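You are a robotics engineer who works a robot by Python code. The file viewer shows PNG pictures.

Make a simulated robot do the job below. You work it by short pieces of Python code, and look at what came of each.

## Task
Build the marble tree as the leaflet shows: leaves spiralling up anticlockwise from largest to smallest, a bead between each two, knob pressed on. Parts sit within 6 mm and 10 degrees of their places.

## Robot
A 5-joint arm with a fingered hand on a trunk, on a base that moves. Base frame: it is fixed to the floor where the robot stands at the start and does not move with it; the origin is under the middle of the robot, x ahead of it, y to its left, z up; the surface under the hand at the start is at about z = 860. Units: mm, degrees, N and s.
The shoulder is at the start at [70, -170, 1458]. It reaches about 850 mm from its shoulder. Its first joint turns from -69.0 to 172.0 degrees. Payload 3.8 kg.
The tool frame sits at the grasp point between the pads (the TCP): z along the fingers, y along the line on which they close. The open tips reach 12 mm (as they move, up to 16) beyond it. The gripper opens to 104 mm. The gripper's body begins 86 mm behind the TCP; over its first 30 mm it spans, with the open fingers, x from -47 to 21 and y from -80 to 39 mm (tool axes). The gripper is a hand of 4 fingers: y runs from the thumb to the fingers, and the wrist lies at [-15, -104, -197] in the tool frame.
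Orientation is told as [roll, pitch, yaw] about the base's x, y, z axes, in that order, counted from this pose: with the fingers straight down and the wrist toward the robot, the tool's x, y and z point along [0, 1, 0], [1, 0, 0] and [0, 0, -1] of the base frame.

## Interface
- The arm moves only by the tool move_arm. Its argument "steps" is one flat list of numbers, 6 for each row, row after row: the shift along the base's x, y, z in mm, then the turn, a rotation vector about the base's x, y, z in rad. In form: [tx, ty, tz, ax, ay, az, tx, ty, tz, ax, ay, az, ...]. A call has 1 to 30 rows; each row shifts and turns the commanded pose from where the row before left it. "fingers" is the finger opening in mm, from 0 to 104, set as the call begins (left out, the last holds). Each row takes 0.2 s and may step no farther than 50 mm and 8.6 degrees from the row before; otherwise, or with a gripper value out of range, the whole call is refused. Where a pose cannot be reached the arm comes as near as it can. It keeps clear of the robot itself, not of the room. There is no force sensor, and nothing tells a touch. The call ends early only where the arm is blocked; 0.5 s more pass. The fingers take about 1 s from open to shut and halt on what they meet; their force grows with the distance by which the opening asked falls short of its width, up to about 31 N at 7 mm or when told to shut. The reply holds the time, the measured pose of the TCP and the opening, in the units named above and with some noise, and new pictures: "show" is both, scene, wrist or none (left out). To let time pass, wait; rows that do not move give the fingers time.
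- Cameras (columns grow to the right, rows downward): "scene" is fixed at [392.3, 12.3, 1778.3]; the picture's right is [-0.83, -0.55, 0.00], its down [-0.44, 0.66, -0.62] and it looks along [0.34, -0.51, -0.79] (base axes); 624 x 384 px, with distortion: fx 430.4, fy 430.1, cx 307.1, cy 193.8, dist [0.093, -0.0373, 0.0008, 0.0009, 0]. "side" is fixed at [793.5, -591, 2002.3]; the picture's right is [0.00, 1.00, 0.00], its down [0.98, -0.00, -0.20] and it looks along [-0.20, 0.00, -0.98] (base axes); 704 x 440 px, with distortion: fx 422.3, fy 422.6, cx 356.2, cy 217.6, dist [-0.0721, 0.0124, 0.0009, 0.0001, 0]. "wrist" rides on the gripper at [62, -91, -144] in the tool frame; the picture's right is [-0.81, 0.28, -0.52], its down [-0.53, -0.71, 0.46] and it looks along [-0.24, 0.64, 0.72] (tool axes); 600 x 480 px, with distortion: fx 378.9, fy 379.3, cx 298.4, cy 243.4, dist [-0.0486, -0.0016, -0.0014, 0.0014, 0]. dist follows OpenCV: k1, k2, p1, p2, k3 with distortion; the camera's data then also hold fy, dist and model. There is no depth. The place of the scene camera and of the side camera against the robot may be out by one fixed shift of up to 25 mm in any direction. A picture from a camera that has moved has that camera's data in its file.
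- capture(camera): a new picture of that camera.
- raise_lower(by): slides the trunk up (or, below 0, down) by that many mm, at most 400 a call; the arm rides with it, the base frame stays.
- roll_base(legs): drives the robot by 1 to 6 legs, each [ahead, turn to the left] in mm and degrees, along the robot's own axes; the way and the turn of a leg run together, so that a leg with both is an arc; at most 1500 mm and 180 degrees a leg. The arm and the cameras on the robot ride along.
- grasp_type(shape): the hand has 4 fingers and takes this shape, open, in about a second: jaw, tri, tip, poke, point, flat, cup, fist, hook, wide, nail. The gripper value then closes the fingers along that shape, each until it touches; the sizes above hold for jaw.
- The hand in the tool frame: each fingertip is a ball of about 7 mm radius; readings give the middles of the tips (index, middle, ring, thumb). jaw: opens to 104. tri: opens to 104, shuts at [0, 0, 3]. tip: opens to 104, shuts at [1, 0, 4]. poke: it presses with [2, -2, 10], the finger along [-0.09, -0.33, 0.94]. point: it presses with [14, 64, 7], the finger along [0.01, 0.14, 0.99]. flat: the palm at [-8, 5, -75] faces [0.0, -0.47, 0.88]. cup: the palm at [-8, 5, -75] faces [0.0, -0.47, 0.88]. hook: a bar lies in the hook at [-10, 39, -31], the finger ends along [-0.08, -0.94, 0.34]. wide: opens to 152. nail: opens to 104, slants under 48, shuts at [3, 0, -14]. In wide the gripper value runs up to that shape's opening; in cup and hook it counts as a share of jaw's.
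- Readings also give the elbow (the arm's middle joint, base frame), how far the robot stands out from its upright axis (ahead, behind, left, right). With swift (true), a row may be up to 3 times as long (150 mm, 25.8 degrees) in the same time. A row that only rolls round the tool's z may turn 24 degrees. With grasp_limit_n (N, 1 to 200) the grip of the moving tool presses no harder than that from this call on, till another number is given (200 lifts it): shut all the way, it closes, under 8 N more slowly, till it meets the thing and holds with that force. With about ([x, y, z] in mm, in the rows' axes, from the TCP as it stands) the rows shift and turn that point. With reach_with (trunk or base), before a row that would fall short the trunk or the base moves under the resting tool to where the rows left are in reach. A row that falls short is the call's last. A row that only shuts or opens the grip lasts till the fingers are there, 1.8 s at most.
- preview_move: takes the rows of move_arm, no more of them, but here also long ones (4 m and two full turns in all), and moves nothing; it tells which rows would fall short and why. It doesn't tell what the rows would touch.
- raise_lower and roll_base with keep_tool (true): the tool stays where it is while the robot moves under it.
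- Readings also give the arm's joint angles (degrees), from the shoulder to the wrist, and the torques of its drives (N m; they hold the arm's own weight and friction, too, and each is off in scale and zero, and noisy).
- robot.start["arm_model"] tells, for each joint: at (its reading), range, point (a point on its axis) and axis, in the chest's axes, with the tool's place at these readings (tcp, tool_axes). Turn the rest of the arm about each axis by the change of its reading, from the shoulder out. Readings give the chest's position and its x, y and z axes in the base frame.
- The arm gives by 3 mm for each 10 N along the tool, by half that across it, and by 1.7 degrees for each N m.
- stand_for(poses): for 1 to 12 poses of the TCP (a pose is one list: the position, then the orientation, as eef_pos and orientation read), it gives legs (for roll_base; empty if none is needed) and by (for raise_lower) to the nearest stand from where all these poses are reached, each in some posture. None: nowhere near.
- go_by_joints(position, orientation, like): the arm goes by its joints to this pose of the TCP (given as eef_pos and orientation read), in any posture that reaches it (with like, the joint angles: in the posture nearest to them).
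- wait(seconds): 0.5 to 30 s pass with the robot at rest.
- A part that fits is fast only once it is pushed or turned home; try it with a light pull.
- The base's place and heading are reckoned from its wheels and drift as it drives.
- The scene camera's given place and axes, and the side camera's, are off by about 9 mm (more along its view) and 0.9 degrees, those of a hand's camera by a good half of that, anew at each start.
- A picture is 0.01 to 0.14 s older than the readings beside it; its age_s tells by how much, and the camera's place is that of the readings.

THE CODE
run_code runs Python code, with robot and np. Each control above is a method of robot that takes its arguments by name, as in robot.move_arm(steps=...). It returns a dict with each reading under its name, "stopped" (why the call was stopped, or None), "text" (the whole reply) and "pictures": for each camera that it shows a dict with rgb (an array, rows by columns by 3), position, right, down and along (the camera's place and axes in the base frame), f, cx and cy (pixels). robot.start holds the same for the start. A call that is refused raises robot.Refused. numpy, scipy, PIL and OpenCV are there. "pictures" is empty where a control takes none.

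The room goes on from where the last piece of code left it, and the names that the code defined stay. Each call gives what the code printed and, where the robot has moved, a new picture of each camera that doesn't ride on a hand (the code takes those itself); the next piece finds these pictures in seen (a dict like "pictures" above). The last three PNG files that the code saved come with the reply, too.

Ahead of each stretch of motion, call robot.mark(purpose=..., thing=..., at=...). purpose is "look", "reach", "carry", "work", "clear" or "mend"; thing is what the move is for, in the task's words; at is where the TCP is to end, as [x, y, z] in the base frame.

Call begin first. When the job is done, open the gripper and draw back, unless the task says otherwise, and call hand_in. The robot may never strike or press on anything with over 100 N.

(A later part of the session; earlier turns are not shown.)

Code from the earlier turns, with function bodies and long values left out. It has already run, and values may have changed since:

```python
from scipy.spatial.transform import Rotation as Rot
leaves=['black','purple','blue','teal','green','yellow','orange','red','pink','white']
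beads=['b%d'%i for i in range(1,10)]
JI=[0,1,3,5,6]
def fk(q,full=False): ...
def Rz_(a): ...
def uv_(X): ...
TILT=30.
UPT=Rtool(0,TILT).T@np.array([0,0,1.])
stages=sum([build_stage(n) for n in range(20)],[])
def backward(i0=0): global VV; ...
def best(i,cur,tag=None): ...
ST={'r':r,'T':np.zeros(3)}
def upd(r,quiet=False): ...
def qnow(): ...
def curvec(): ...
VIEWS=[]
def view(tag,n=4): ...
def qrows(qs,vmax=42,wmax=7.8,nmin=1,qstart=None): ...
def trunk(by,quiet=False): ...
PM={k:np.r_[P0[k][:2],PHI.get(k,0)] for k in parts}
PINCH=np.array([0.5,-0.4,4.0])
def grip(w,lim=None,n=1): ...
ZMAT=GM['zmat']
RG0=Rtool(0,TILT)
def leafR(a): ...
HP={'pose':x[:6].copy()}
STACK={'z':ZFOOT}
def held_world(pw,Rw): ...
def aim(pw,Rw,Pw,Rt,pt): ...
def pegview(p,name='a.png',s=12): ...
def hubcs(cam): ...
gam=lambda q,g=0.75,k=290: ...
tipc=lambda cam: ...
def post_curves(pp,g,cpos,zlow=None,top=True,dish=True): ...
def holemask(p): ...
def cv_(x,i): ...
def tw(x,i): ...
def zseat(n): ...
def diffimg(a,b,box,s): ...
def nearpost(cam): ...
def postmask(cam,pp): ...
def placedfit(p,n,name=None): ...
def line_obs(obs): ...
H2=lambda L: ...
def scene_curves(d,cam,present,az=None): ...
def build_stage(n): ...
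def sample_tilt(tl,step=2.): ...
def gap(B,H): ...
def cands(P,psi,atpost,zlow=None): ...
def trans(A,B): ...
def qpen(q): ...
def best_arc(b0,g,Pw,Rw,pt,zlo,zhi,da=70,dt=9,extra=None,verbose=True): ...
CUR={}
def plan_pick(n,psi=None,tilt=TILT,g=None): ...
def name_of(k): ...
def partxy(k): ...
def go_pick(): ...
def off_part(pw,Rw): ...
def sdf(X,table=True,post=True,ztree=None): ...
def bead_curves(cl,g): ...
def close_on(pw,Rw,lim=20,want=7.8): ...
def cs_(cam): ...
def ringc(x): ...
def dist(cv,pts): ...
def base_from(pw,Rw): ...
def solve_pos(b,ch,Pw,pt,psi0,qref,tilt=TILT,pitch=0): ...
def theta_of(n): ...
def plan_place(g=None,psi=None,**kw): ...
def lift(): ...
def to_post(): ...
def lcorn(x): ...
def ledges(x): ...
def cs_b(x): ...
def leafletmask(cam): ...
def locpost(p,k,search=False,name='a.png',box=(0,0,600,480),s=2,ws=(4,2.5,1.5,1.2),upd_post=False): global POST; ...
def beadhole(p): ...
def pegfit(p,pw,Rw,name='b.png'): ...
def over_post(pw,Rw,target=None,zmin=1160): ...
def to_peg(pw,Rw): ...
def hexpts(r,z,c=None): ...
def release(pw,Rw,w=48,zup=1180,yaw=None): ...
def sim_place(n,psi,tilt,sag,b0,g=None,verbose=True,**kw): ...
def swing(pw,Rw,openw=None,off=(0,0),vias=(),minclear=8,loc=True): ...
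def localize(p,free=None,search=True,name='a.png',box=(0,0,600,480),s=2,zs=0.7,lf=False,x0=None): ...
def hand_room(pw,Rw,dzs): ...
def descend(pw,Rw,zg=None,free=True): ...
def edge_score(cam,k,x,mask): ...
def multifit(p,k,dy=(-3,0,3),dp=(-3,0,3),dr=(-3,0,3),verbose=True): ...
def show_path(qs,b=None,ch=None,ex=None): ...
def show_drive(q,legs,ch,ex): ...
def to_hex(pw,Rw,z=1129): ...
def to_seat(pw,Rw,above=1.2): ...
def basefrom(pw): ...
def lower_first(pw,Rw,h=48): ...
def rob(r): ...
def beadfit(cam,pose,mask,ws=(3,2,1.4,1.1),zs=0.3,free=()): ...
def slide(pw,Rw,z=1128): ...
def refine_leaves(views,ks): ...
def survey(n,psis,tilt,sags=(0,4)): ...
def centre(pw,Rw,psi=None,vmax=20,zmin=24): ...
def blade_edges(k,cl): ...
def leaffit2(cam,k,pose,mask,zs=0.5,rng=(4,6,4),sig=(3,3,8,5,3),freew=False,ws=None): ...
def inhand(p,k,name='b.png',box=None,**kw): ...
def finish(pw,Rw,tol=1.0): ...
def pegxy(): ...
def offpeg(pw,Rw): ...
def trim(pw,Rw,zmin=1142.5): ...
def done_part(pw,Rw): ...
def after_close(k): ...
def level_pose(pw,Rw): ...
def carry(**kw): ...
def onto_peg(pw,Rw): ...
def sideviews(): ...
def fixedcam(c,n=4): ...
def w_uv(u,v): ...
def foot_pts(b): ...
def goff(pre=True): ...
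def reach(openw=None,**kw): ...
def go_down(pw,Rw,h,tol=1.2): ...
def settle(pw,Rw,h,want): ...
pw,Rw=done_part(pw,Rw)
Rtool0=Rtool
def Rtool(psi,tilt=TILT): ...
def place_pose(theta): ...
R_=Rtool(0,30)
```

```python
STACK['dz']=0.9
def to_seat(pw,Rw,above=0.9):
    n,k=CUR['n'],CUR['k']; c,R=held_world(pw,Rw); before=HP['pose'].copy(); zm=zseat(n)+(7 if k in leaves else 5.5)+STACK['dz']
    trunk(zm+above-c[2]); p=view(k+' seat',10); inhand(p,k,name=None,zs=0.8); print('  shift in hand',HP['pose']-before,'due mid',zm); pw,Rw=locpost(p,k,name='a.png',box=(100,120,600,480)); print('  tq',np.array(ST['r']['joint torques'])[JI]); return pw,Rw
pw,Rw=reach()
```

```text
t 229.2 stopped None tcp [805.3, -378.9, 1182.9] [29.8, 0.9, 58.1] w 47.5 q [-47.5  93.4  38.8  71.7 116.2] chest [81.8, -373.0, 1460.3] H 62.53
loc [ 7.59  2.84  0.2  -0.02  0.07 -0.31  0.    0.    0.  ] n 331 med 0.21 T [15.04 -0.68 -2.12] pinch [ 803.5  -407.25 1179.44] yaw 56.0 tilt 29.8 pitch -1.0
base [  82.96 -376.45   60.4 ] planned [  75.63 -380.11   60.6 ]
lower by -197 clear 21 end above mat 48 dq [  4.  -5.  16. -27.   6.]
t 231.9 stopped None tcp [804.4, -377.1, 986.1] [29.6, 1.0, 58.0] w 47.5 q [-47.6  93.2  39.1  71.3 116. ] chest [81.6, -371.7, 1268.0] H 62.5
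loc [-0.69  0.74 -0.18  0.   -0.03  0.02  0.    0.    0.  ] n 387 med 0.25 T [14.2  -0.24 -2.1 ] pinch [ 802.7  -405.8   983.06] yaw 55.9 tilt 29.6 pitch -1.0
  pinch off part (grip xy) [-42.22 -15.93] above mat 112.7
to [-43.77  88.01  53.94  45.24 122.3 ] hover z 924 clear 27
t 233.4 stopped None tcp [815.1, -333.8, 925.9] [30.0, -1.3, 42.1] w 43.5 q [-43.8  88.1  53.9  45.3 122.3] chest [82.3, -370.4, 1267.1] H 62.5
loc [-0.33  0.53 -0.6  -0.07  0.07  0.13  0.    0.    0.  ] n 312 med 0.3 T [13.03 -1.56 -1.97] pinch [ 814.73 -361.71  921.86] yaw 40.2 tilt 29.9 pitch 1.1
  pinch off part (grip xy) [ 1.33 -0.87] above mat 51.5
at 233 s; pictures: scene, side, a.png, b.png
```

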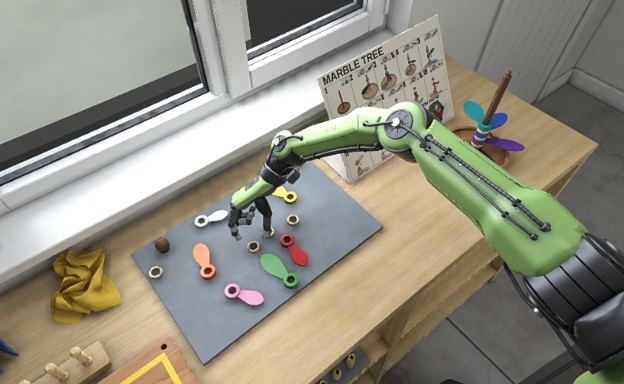

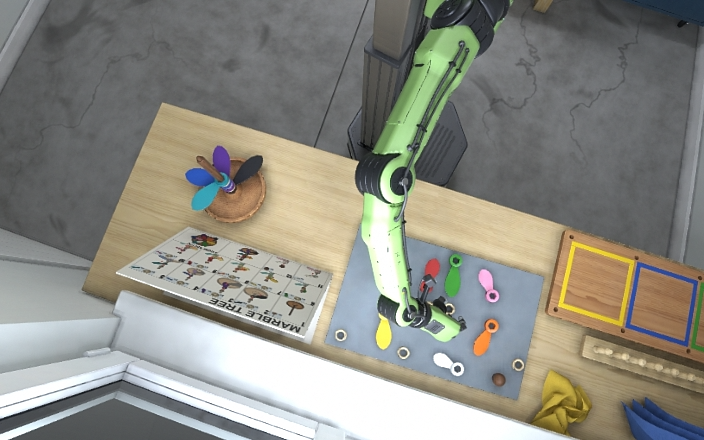

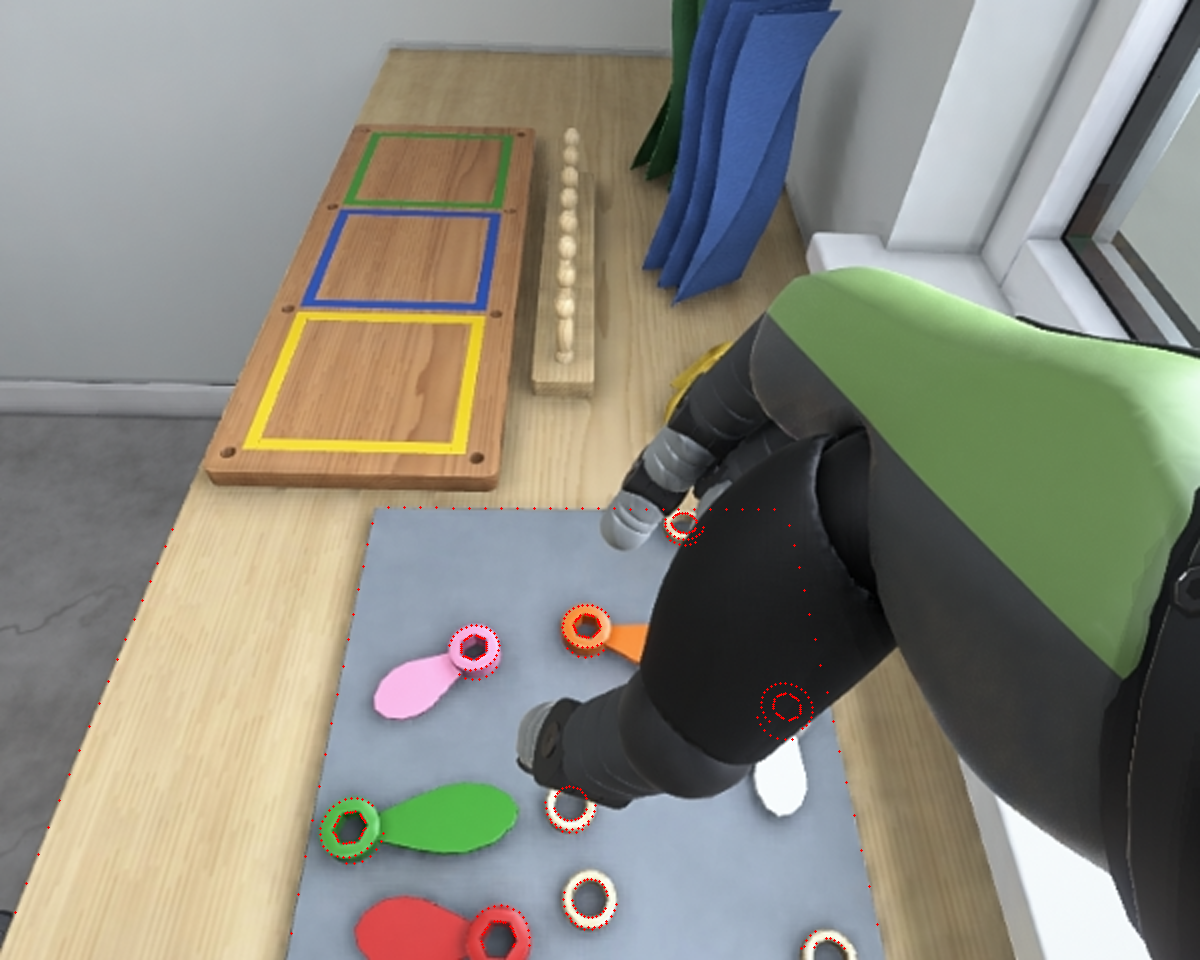

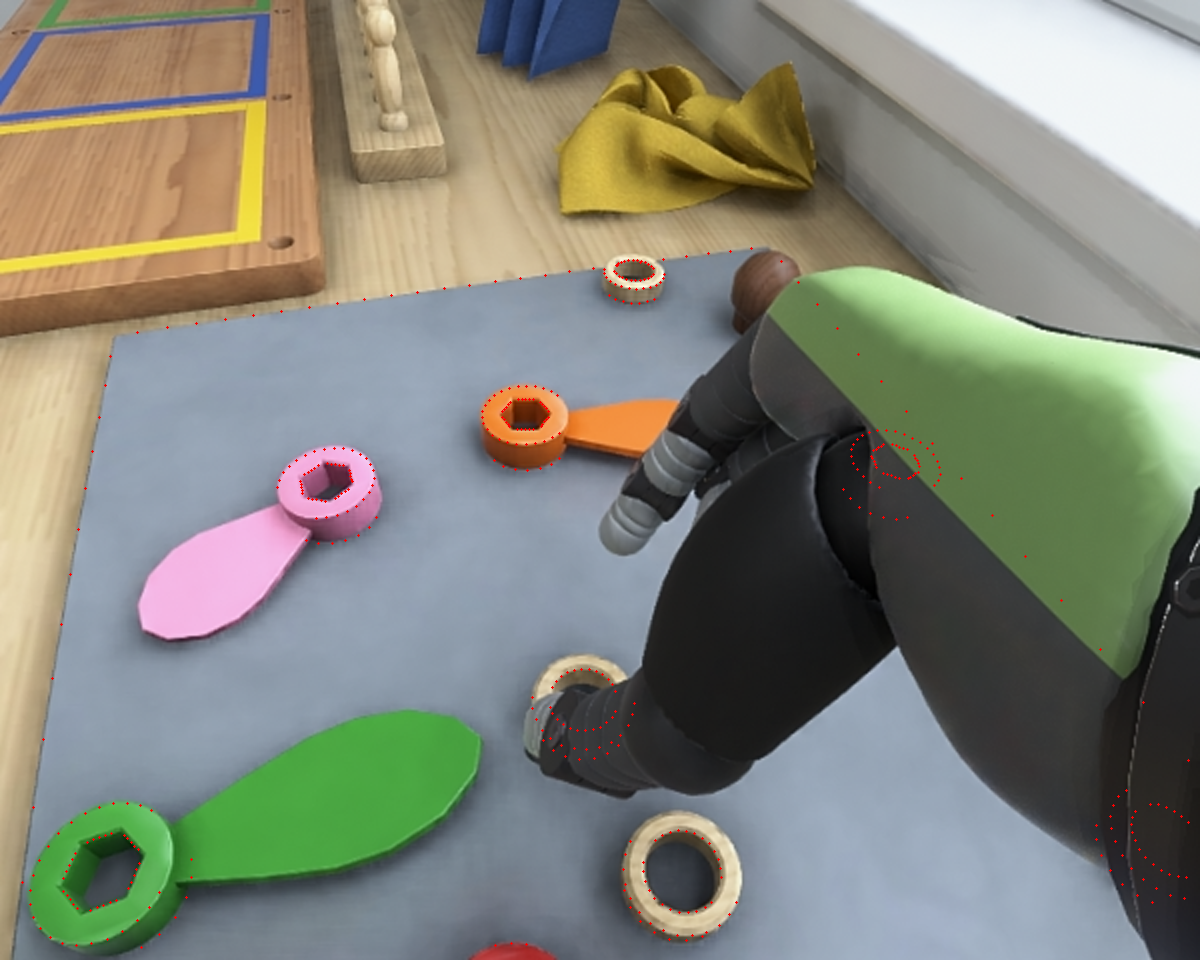

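```python
pw,Rw=go_down(pw,Rw,7.0)
```

```text
t 234.5 stopped None tcp [815.8, -333.7, 882.6] [30.0, -1.1, 42.3] w 43.6 q [-43.8  88.3  53.6  45.7 122.5] chest [80.4, -372.1, 1219.6] H 62.5
dtq [-1.09 -0.49  0.29  0.01 -0.06]
loc [ 0.55 -0.42  0.2  -0.06 -0.   -0.07 -0.16 -0.08  0.  ] n 298 med 0.27 T [14.   -1.04 -2.04] pinch [ 815.35 -362.35  878.53] yaw 40.3 tilt 29.9 pitch 1.1
  pinch off part (grip xy) [ 1.56 -1.81] above mat 8.2
at 234 s; pictures: scene, side, a.png
```

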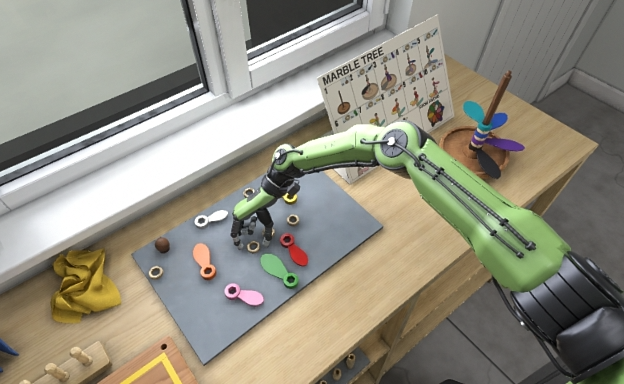

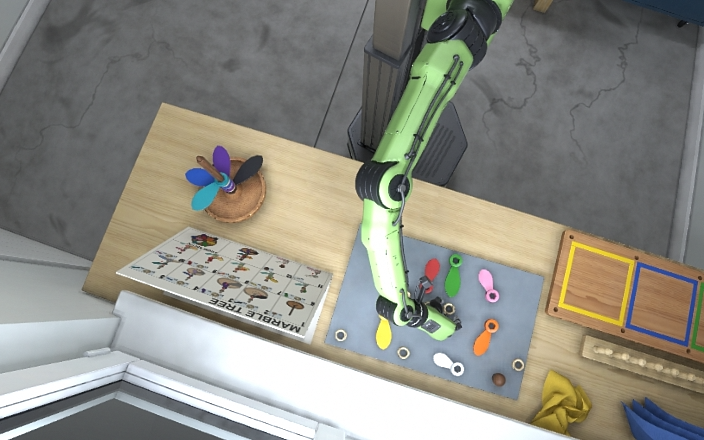

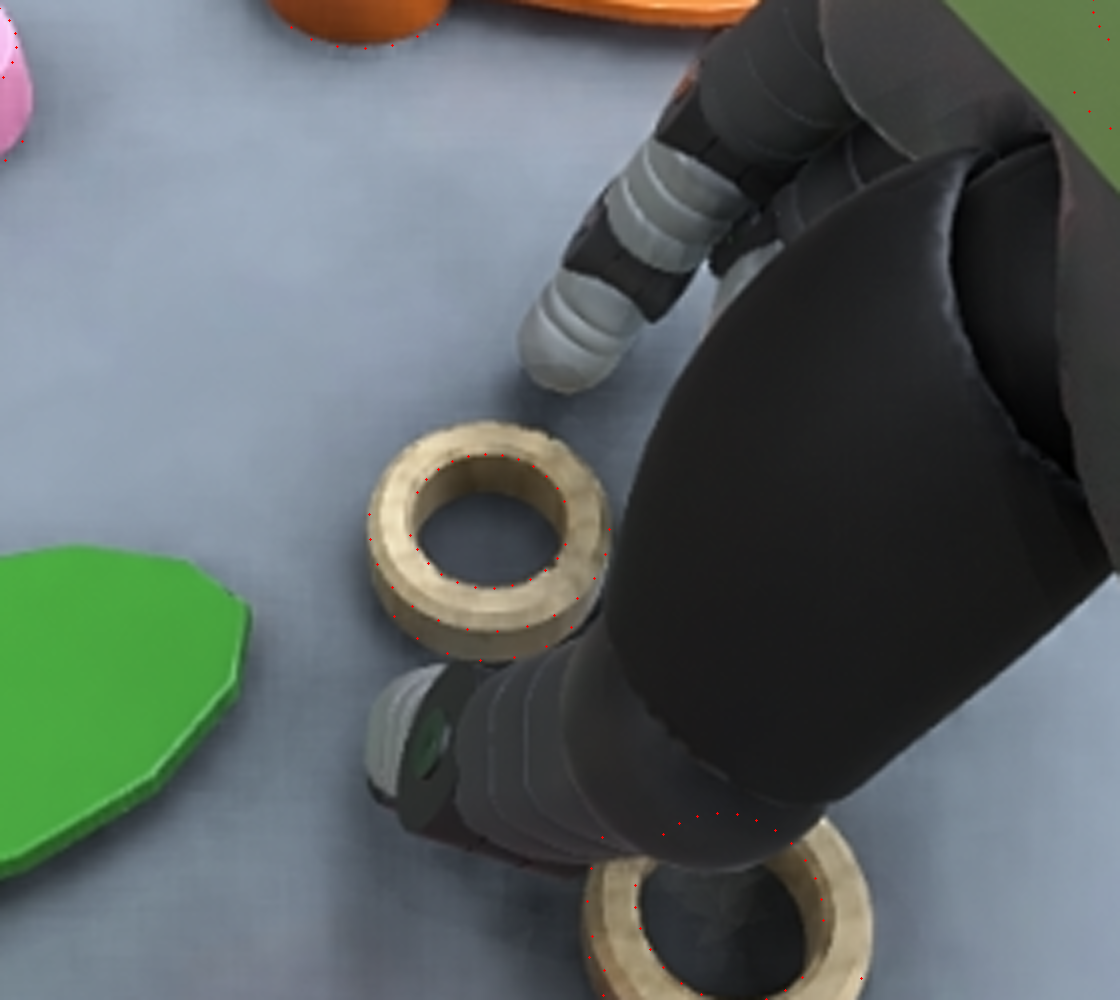

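```python
def grasp(pw,Rw):
    k=CUR['k']; bead=k in beads; hw,want=(7.0,(1.2,0.2)) if bead else (7.6,(0.6,1.0)); hi=7.45 if bead else 8.6; ty=1.0 if bead else 1.4
    def good():
        e=off_part(pw,Rw); h=(pw+Rw@PINCH)[2]-ZMAT; return 6.2<h<hi and abs(e[1]-want[1])<ty and abs(e[0]-want[0])<2.2
    if not good(): pw,Rw=settle(pw,Rw,hw,want)
    if not good(): print('NOT closed'); CUR['pose']=(pw,Rw); return False
    grip(0,5 if bead else 20); p=after_close(k); inhand(p,k,zs=0.3); plan_place(); return True
ok=grasp(pw,Rw)
```

```text
pinch off part (grip xy) [ 1.56 -1.81] above mat 8.2
settle [-1.61  1.24 -1.18]
t 235.0 stopped None tcp [815.3, -335.0, 882.3] [29.9, -1.2, 42.3] w 43.1 q [-43.9  88.5  53.8  45.5 122.6] chest [80.2, -371.7, 1221.5] H 62.5
loc [-0.42  0.6  -0.58 -0.14  0.07 -0.01  0.05 -0.03  0.  ] n 301 med 0.3 T [13.64 -0.3  -2.05] pinch [ 814.6  -361.99  878.55] yaw 40.2 tilt 29.8 pitch 1.0
  pinch off part (grip xy) [ 1.2  -0.98] above mat 8.2
  pinch off part (grip xy) [ 1.2  -0.98] above mat 8.2
NOT closed
at 235 s; pictures: scene, side
```

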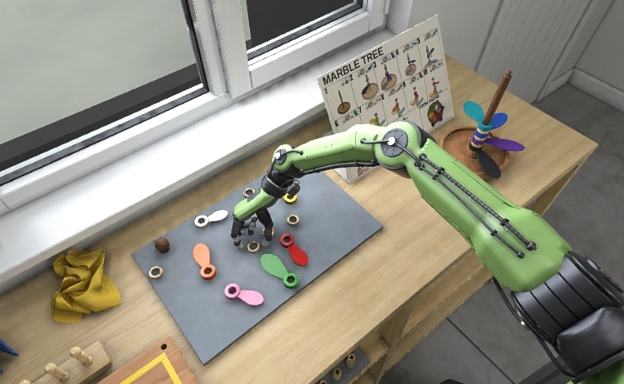

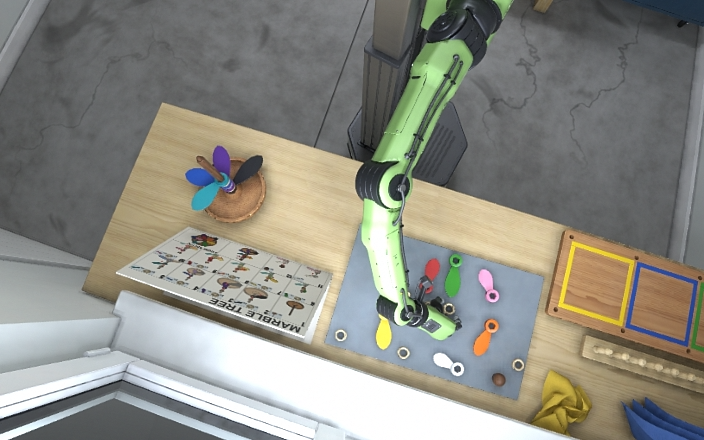

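```python
for v in VIEWS[-3:]: print(v['tag'],v['r']['fingertips'][0],v['r']['fingertips'][3],np.array(v['r']['joint torques'])[JI],v['r'].get('eef_pos'),round(v['dz'],2))
q=qnow(); p0,R0_=fk(q); J=np.array([(fk(q+np.eye(5)[i]*0.01)[0]-p0)/np.radians(0.01) for i in range(5)])/1000; print('dtq per N up',-J[:,2])
p=VIEWS[-1]
for zs in(0.2,2):
    T0=ST['T'].copy(); localize(p,None,search=False,name='a.png',zs=zs)
print([(v['tag'],v['r']['eef_pos'][2],round((v['toolw'][0]+v['toolw'][1]@PINCH)[2]-ZMAT,1)) for v in VIEWS if 'toolw' in v and any(s in v['tag'] for s in('low','grip','settled')) and 'lowered' not in v['tag']][-14:])
```

```text
b4 hover [-0.1, 28.6, 4.1] [-0.1, -30.3, 3.5] [ 4.59 12.69 -1.62  0.25  0.18] [815.1, -333.8, 925.9] -0.6
b4 low [-0.1, 28.6, 4.1] [-0.1, -30.3, 3.5] [ 3.5  12.2  -1.33  0.26  0.12] [815.8, -333.7, 882.6] 0.2
b4 settled [-0.1, 28.6, 4.1] [-0.1, -30.3, 3.5] [ 2.54 11.62 -0.48  0.42  0.13] [815.3, -335.0, 882.3] -0.58
dtq per N up [-0.3  -0.33  0.08 -0.05 -0.03]
loc [-0.04 -0.1  -0.37 -0.19  0.06 -0.    0.    0.    0.  ] n 304 med 0.29 T [13.6  -0.4  -2.05] pinch [ 814.56 -362.09  878.76] yaw 40.2 tilt 29.7 pitch 1.0
loc [ 0.11  0.21 -0.82 -0.09  0.06  0.    0.    0.    0.  ] n 302 med 0.29 T [13.7  -0.2  -2.05] pinch [ 814.67 -361.88  878.32] yaw 40.2 tilt 29.8 pitch 1.0
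[('b1 gripped', 881.6, np.float64(7.3)), ('purple low', 882.4, np.float64(8.0)), ('purple gripped', 881.9, np.float64(7.6)), ('b5 low', 882.4, np.float64(7.0)), ('b5 gripped', 882.6, np.float64(7.1)), ('blue low', 881.9, np.float64(6.8)), ('blue gripped', 881.9, np.float64(6.9)), ('b6 low', 882.2, np.float64(7.7)), ('b6 gripped', 882.4, np.float64(8.1)), ('teal low', 883.3, np.float64(9.2)), ('teal settled', 882.9, np.float64(7.8)), ('teal gripped', 883.0, np.float64(7.9)), ('b4 low', 882.6, np.float64(8.2)), ('b4 settled', 882.3, np.float64(8.0))]
at 235 s; pictures: a.png
```

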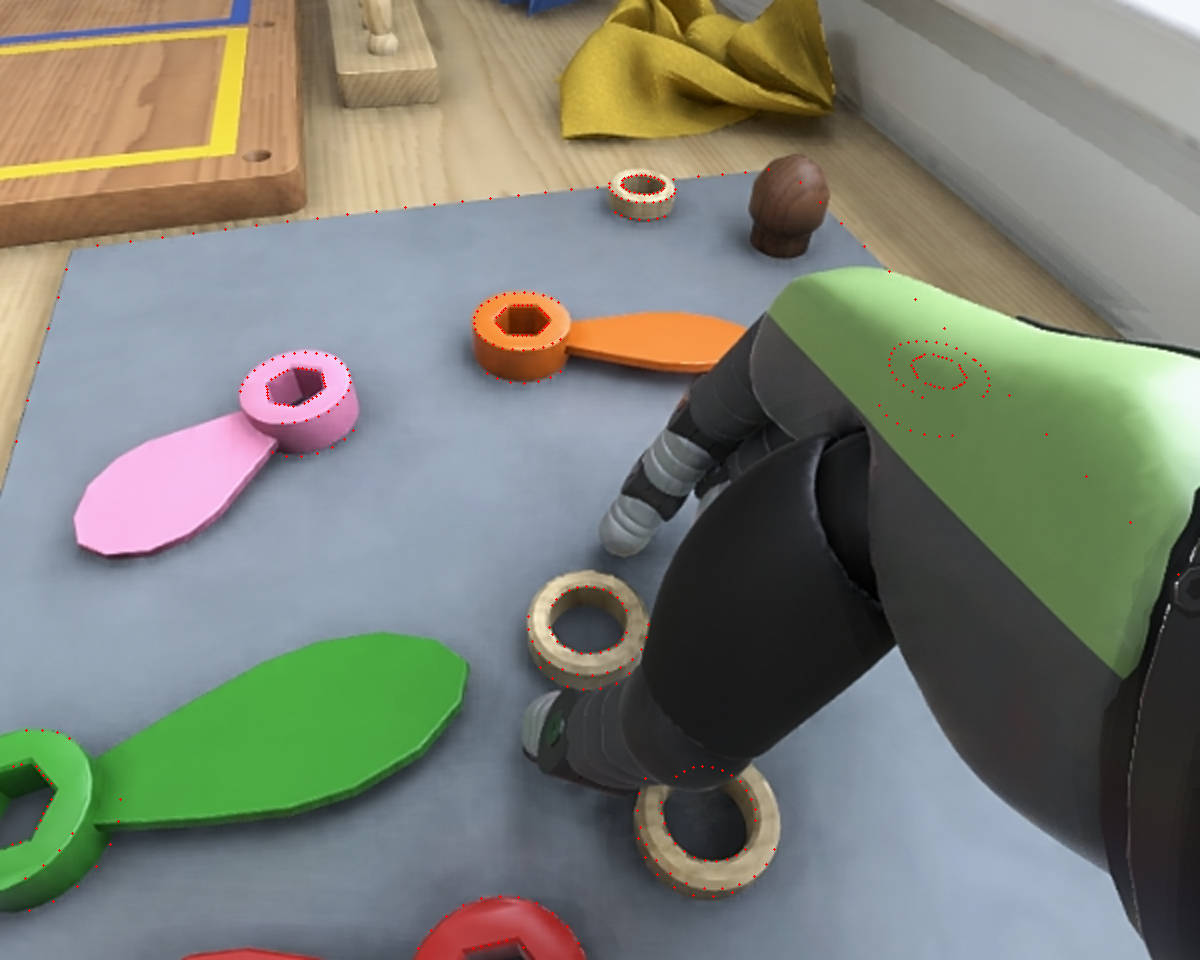

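```python
Rtool=Rtool0
def place_pose(theta):
    ps=HP['pose'].copy(); k=CUR['k']
    if k in beads: ps[3]=0; ps[4:]=np.sign(ps[4:])*np.maximum(0,np.abs(ps[4:])-1.5)
    return Rz_(theta)@leafR(ps[3:]).T@RG0, PINCH+RG0.T@ps[:3]
a=np.radians(CUR['psi']-ST['T'][2]); w=np.radians(1.15)*np.array([-np.sin(a),np.cos(a),0])
row=[0,0,0.15,*map(float,w)]+[0]*6; print(robot.preview_move(steps=row)['text'][:200])
upd(robot.move_arm(steps=row)); p=view('b4 levelled',8); pw,Rw=localize(p,'b4',search=False,name=None,zs=0.5); off_part(pw,Rw); print(np.array(ST['r']['joint torques'])[JI])
```

```text
every row is in reach
fingertips at the last pose, as now bent (base frame): [[834.0, -312.0, 876.0], [832.0, -358.0, 916.0], [841.0, -374.0, 915.0], [790.0, -352.0, 877.0]]
t 235.7 stopped None tcp [812.8, -332.8, 881.5] [29.9, 0.2, 42.3] w 42.5 q [-44.8  89.2  54.   45.6 123.6] chest [80.6, -371.5, 1221.4] H 62.51
loc [ 0.63 -1.45 -0.14 -0.07  0.03 -0.03 -0.03  0.04  0.  ] n 308 med 0.25 T [14.51 -1.27 -2.07] pinch [ 812.95 -361.56  878.07] yaw 40.3 tilt 29.8 pitch -0.2
  pinch off part (grip xy) [0.22 0.36] above mat 7.7
[ 3.86 11.04 -0.71  0.29  0.11]
at 236 s; pictures: scene, side
```

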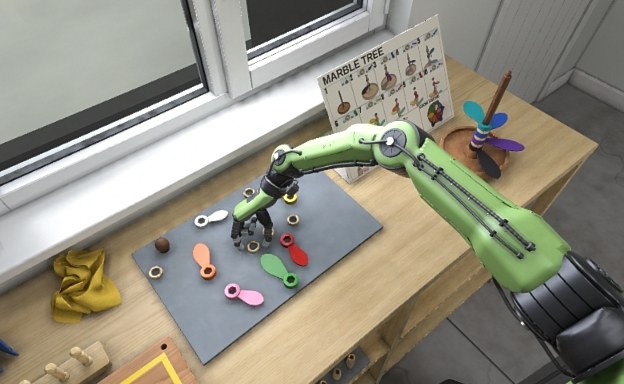

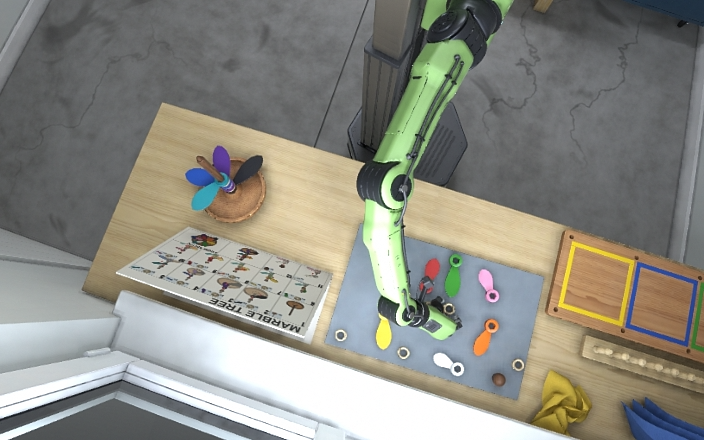

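```python
grip(0,5); p=after_close('b4'); inhand(p,'b4',zs=0.3); plan_place()
```

```text
t 236.8 stopped None tcp [812.4, -332.7, 881.6] [29.9, 0.1, 42.3] w 20.8 q [-44.7  89.1  54.   45.6 123.5] chest [80.2, -371.4, 1221.4] H 62.5
tips [-0.2, 18.7, 4.6] [1.0, -21.5, 4.0] tq [3.74, 11.15, 1.03, -1.23, 0.22, 0.02, 0.07]
loc [-0.49 -0.28 -0.2  -0.09  0.09  0.03  0.    0.    0.  ] n 284 med 0.34 T [13.82 -1.97 -2.04] pinch [ 812.49 -361.4   878.16] yaw 40.3 tilt 29.9 pitch -0.1
expected [-2.   -0.77 -2.31 -0.   -0.11  0.11]
in hand [-1.54 -0.56 -2.15 -0.   -0.09  0.11] med 0.1
arc -15 -69.6 (resid -3) cost 2.5 q [-42. 106.  82.  17. 141.] z -290 [-309 -269] dq 3.6 gap 48
code30:11: RuntimeWarning: invalid value encountered in arccos
  rows,qk=qrows(qs); return max(np.degrees(np.arccos((fk(q)[1]@UPT)[2])) for q in qk)
place yaw -30.0 tilt 30.0 pitch 0.0 chest 1474 swing clear 206 lean 0 drive clear 21
clear at seat 14.0 chest low 1283
at 237 s; pictures: scene, side, b.png
```

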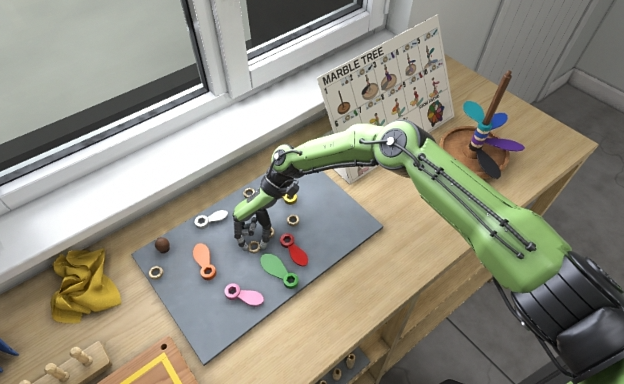

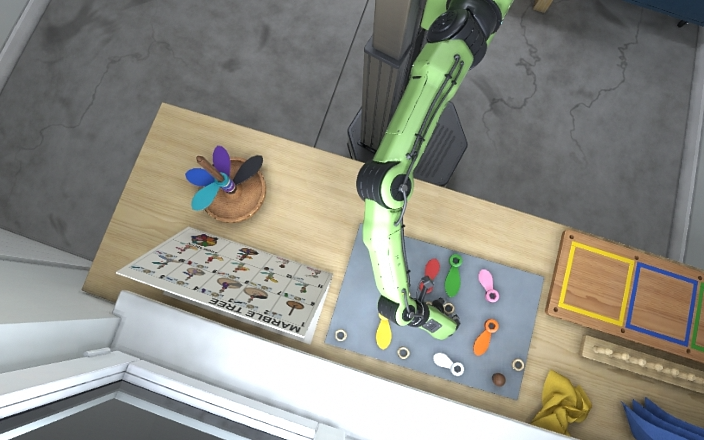

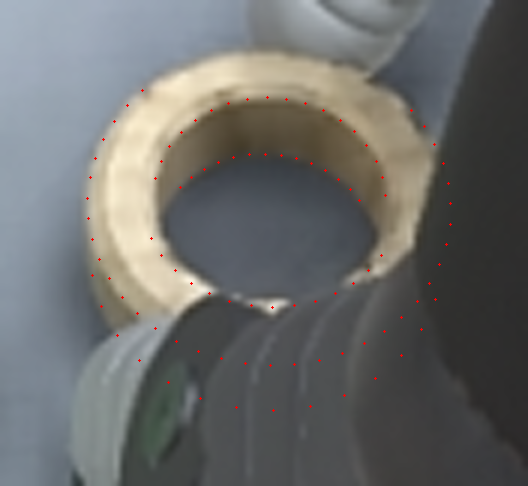

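```python
def path_lean(qs):
    rows,qk=qrows(qs); return max(np.degrees(np.arccos(min(1,(fk(q)[1]@UPT)[2]))) for q in qk)
pw,Rw=carry(); inhand(VIEWS[-1],'b4',name='c.png'); print(ST['r']['fingertips'])
```

```text
arc -15 -69.6 (resid -3) cost 2.5 q [-42. 106.  82.  17. 141.] z -290 [-309 -269] dq 3.6 gap 48
place yaw -30.0 tilt 30.0 pitch 0.0 chest 1474 swing clear 206 lean 0 drive clear 21
clear at seat 14.0 chest low 1283
t 240.2 stopped None tcp [813.1, -332.5, 1131.2] [30.1, 0.2, 42.4] w 21.7 q [-44.7  89.   53.9  45.8 123.5] chest [82.9, -372.6, 1471.9] H 62.5
[-0.2, 18.7, 4.6] [-0.2, -21.2, 2.9]
in hand [-1.31 -1.47 -1.89 -0.    0.08 -0.31] med 0.13
arc -17 -69.6 (resid -1) cost 2.5 q [-42. 106.  83.  17. 141.] z -293 [-312 -272] dq 3.6 gap 45
place yaw -30.0 tilt 30.0 pitch 0.0 chest 1477 swing clear 205 lean 0 drive clear 21
clear at seat 13.0 chest low 1286
arrive z 1179
t 242.0 stopped None tcp [751.5, -146.5, 1184.9] [29.8, 0.1, 41.4] w 21.6 q [-42.2 106.   83.   16.1 141.2] chest [80.8, -371.7, 1472.0] H 62.5
t 245.5 stopped None tcp [502.8, -936.8, 1185.9] [30.1, 0.1, -29.1] w 21.4 q [-42.  105.7  82.9  16.5 141.1] chest [67.7, -378.4, 1473.4] H -8.08
in hand [-0.61 -1.48 -2.13 -0.    1.93 -2.11] med 0.14
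locpost [ 8.07  4.67  0.41 -0.1   0.    1.06 -0.26 -0.65 -0.07  0.27  0.11] n [32, 45, 3, 78] med 0.2 T [ 4.59 -5.49 -0.98]
  part: off post (grip xy) [-0.77 -1.9 ] z mid 1180.0 yaw,pitch,roll [-30.12   2.    -2.15] | hand yaw -30.1 tilt 30.0 pitch -0.1
base [  65.78 -385.     -9.06] planned [  69.26 -384.07   -9.14]
in hand [-0.48 -1.43 -2.37 -0.    1.87 -2.14] med 0.15
[[-0.2, 18.7, 4.6], [-8.8, -3.2, -53.4], [-24.9, -6.1, -61.1], [-0.2, -21.2, 2.9]]
at 246 s; pictures: scene, side, b.png, a.png, c.png
```

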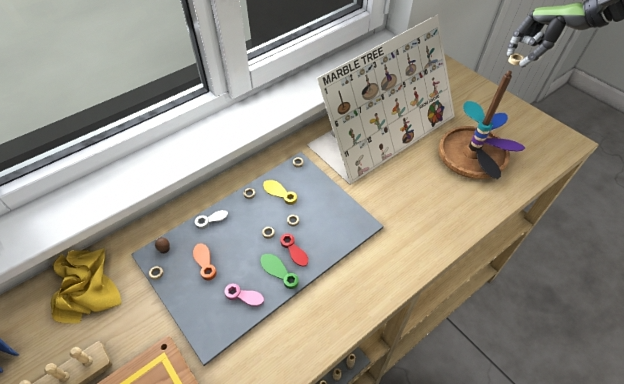

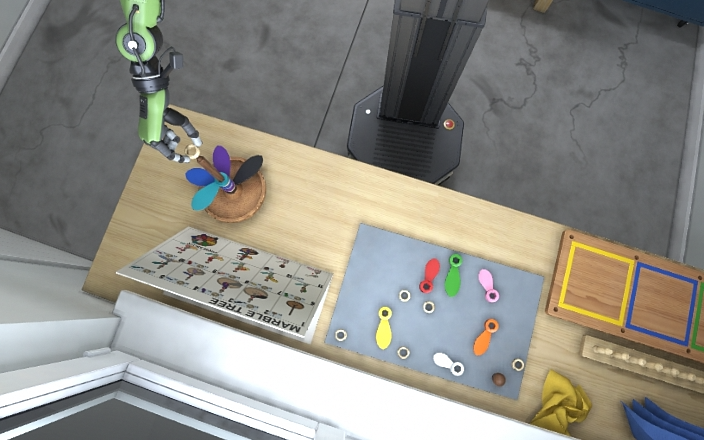

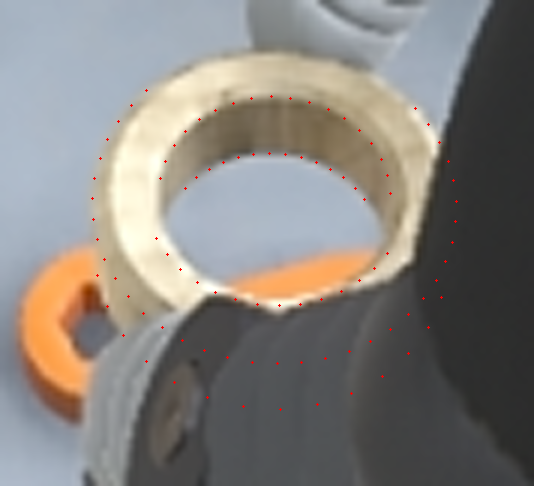

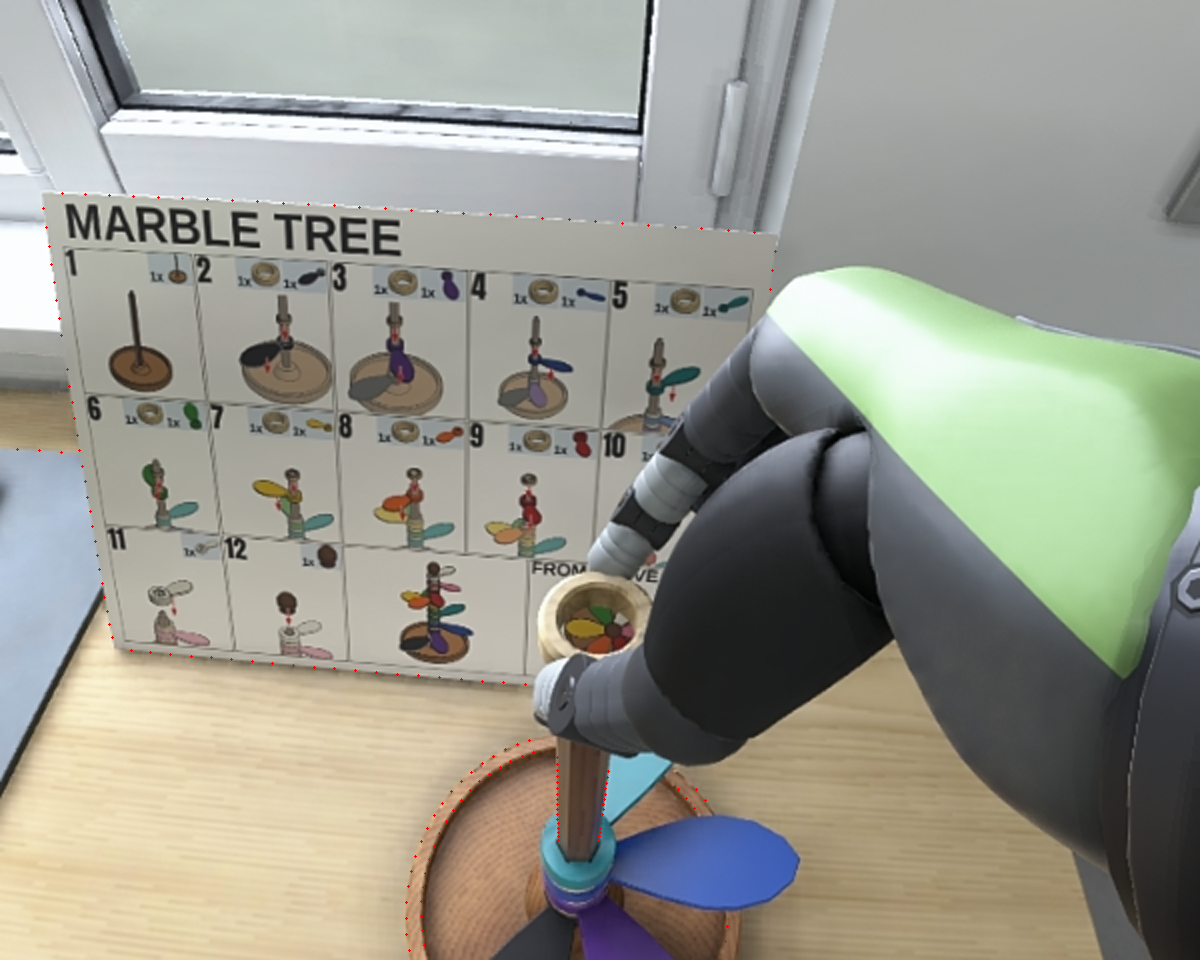

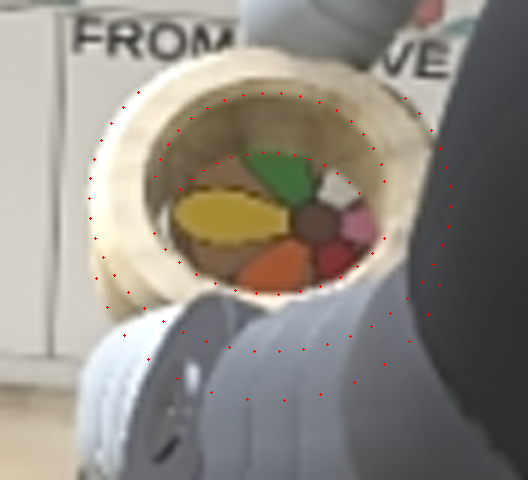

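```python
pw,Rw=onto_peg(pw,Rw); print(offpeg(pw,Rw),ST['r']['fingertips'])
```

```text
aim [-41.3  105.19  83.06  16.64 140.92] 1182.5355749623914
t 246.2 stopped None tcp [503.5, -935.6, 1189.0] [30.7, -0.2, -29.1] w 21.4 q [-41.3 105.2  82.9  16.8 141. ] chest [67.1, -378.8, 1473.2] H -8.03
in hand [-0.44 -1.37 -2.47 -0.    1.66 -2.38] med 0.19
locpost [-0.03 -0.35  0.53  0.02 -0.03  0.06 -0.18 -0.49  0.    0.15  0.03] n [34, 45, 4, 76] med 0.2 T [ 3.74 -5.87 -0.92]
  part: off post (grip xy) [ 0.07 -0.2 ] z mid 1183.1 yaw,pitch,roll [-30.02   1.39  -1.63] | hand yaw -30.0 tilt 30.8 pitch 0.3
t 247.3 stopped None tcp [503.3, -935.4, 1154.7] [30.7, -0.3, -29.1] w 21.4 q [-41.3 105.3  83.1  16.6 141. ] chest [67.8, -378.9, 1439.0] H -8.04
in hand [-0.27 -1.37 -2.68 -0.    1.46 -2.04] med 0.19
locpost [-0.4  -0.2   0.65 -0.05 -0.03 -0.08 -0.12 -0.43  0.03  0.15  0.08] n [23, 41, 3, 77] med 0.17 T [ 4.85 -4.92 -1.01]
  part: off post (grip xy) [-0.29  0.48] z mid 1149.0 yaw,pitch,roll [-30.08   1.13  -1.37] | hand yaw -30.1 tilt 30.7 pitch 0.3
  peg: n 24 part off peg (grip xy) [0.08 0.35]
[-0.01  0.38] [[-0.2, 18.7, 4.6], [-8.8, -3.2, -53.4], [-24.9, -6.1, -61.1], [-0.2, -21.2, 2.9]]
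at 247 s; pictures: scene, side, b.png
```

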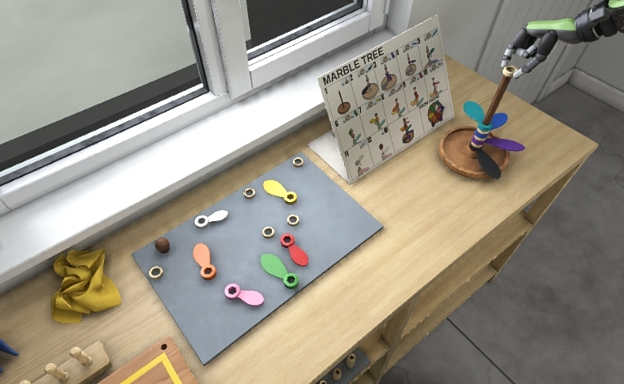

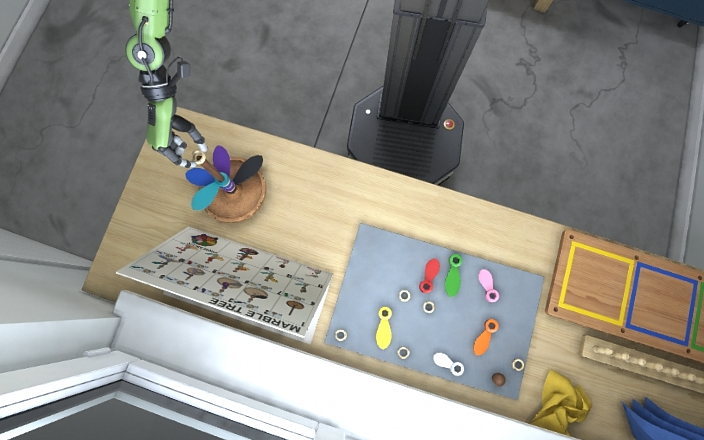

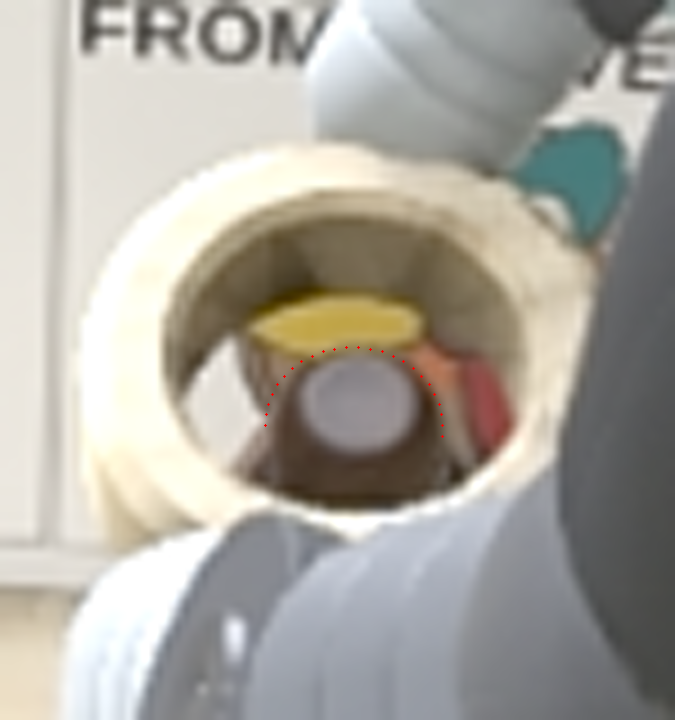

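```python
def slide(pw,Rw,z=1128):
    b0=HP['pose'].copy(); t0=np.array(ST['r']['fingertips'])[[0,3]]; pw,Rw=to_hex(pw,Rw,z); d=HP['pose']-b0; c,R=held_world(pw,Rw); dt=np.array(ST['r']['fingertips'])[[0,3]]-t0
    if d[2]>1.6 or np.abs(d[3:]).max()>3 or c[2]>z+3 or np.abs(dt[:,1]).max()>1.9: print('CHECK before sliding on',dt); return pw,Rw
    return to_seat(pw,Rw)
pw,Rw=finish(pw,Rw)
```

```text
t 248.3 stopped None tcp [504.1, -936.5, 1132.8] [30.6, -0.3, -29.2] w 21.3 q [-41.4 105.2  83.1  16.5 141. ] chest [67.3, -379.6, 1419.1] H -8.03
in hand [-0.46 -1.06 -2.71 -0.    3.71 -1.06] med 0.23
  shift in hand [-0.19  0.31 -0.03 -0.    2.25  0.98]
locpost [-0.39  0.04  0.62 -0.04 -0.03  0.02  0.12 -0.24  0.    0.1  -0.07] n [15, 42, 2, 80] med 0.23 T [ 3.99 -4.83 -0.99]
  part: off post (grip xy) [-0.9  -0.01] z mid 1127.4 yaw,pitch,roll [-30.18   3.4   -0.46] | hand yaw -30.2 tilt 30.6 pitch 0.3
  tq [ 7.99 10.67 -1.1   0.04  0.16]
t 250.6 stopped None tcp [504.5, -937.6, 999.8] [30.6, -0.3, -29.2] w 23.5 q [-41.3 105.4  83.   16.7 141.1] chest [66.4, -378.6, 1283.9] H -8.05
in hand [-1.26 -0.84 -1.94 -0.    1.58 -1.22] med 0.17
  shift in hand [-0.8   0.22  0.77  0.   -2.13 -0.16] due mid 992.4
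locpost [ 0.79 -0.15 -0.19  0.01 -0.   -0.08  0.25 -0.48 -0.04  0.76  0.  ] n [27, 52, 0, 29] med 0.15 T [ 5.9  -3.79 -1.07]
  part: off post (grip xy) [-0.85  0.54] z mid 994.1 yaw,pitch,roll [-30.2    1.3   -0.61] | hand yaw -30.2 tilt 30.6 pitch 0.3
  tq [ 8.06 10.88 -0.87  0.1   0.16]
at 251 s; pictures: scene, side, b.png, a.png
```

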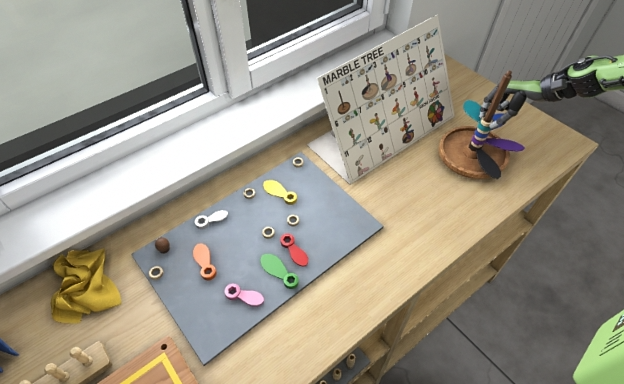

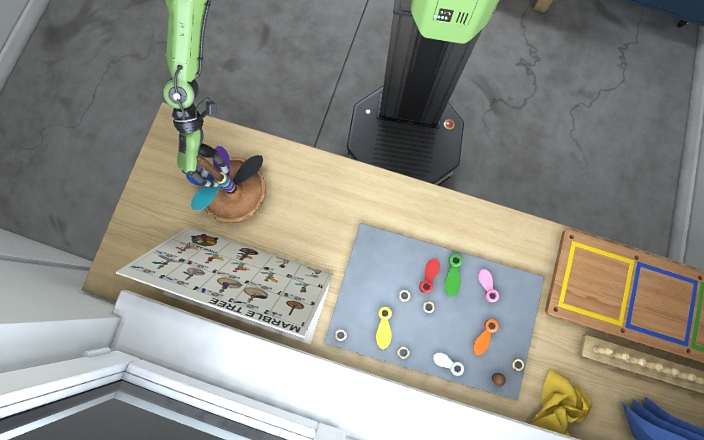

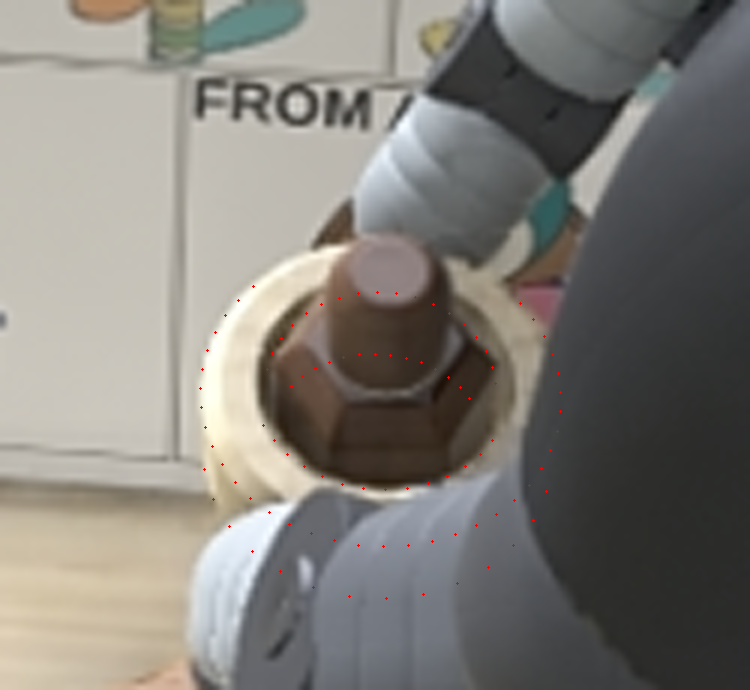

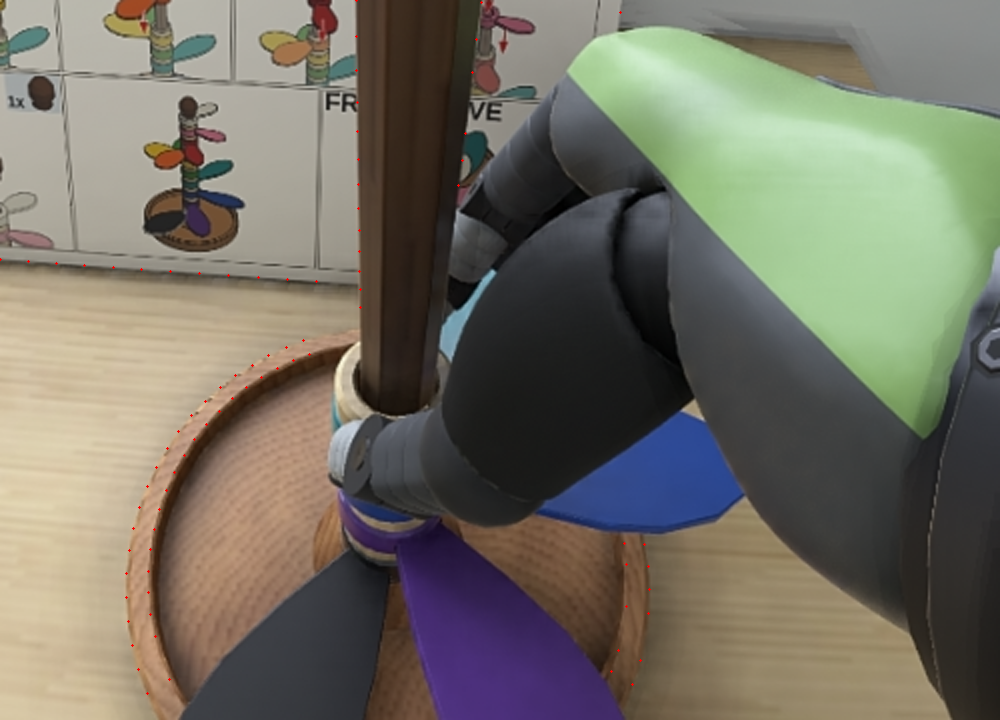

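```python
pw,Rw=done_part(pw,Rw); STACK['dz']=1.2; print(PM['green'])
G=stages[16]; 
for tag in np.unique(G[:,10]):
    g=best(16,curvec(),tag); c=(trans(curvec()[None],G)[0]+VV[16])[G[:,10]==tag].min(); g2=best(17,g,tag)
    print(tag,'cost %.2f'%c,'pick psi %.0f'%g[9],g[4:9].round(),'place psi %.0f'%g2[9],g2[4:9].round(),np.r_[uv_(np.r_[g2[:2],0])[0,:2],g2[2]].round())
```

```text
t 251.9 stopped None tcp [504.3, -935.8, 999.4] [30.7, -0.2, -29.2] w 46.0 q [-41.3 105.3  83.   16.6 141.1] chest [66.5, -379.1, 1283.8] H -8.04
tips [0.1, 31.7, 4.4] [0.1, -32.3, 4.2] tq [8.75, 11.4, 1.07, -1.38, 0.22, 0.08, 0.2]
t 254.6 stopped None tcp [504.3, -935.9, 1181.1] [30.8, -0.2, -28.9] w 46.5 q [-41.3 105.2  83.   16.8 141. ] chest [67.5, -380.7, 1466.9] H -8.04
locpost [-0.27 -1.21  0.48  0.01 -0.01  0.08  0.03 -0.25  0.34  0.03 -0.14] n [9, 34, 3, 77] med 0.22 T [ 4.29 -5.43 -0.99]
pinch [ 493.07 -948.05 1178.63]
green  pick  uvH [ 191. -334.   68.] ch 1362.0 q [-50.  70.  66.  37. 101.] psi 52.0 tag -130.0 rel [ 256. -544. -483.] arc [26. 77.  1.]
green  place uvH [  95. -868.   57.] ch 1298.0 q [-54.  95.  40.  85.  97.] psi 77.0 tag -130.0 rel [ 281. -598. -293.] arc [-543.  -11.   -2.]
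b3     pick  uvH [ 197. -410.   64.] ch 1223.0 q [-44.  88.  50.  47. 124.] psi 40.0 tag 0.0 rel [ 359. -648. -344.] arc [469.   7.   2.]
b3     place uvH [ 196. -405.  -13.] ch 1308.0 q [-42. 112. 103.  -8. 152.] psi -40.0 tag 0.0 rel [ 525. -396. -289.] arc [  3. -77.   4.]
yellow pick  uvH [ 184. -415.   62.] ch 1398.0 q [ 13.  45.  40. -76. 151.] psi -98.0 tag 95.0 rel [ 287. -718. -519.] arc [-16.  75.   0.]
yellow place uvH [ 116. -494.    3.] ch 1332.0 q [-42. 105.  88.  11. 140.] psi -18.0 tag 95.0 rel [ 506. -466. -302.] arc [-110.  -60.    1.]
[ 686.01 -339.81   -8.63]
-130.0 cost 148.64 pick psi 52 [-50.  70.  66.  37. 101.] place psi 77 [-54.  95.  40.  85.  97.] [  95. -868.   57.]
-125.0 cost 148.89 pick psi 56 [-50.  70.  56.  47. 101.] place psi 82 [-54.  95.  43.  83.  97.] [ 113. -931.   62.]
-120.0 cost 148.71 pick psi 62 [-52.  70.  58.  49.  97.] place psi 87 [-54.  98.  48.  80.  97.] [ 136. -972.   63.]
-115.0 cost 149.57 pick psi 66 [-54.  72.  60.  51.  94.] place psi 92 [-54.  98.  48.  80.  97.] [  156. -1025.    68.]
-110.0 cost 150.26 pick psi 72 [-54.  78.  58.  56.  96.] place psi 97 [-54.  98.  48.  80.  97.] [  182. -1075.    73.]
105.0 cost 156.93 pick psi -94 [ -2.  42.  76. -93. 155.] place psi -68 [-50. 108.  70.   6. 165.] [ 224. -147.  -16.]
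at 255 s; pictures: scene, side, a.png
```

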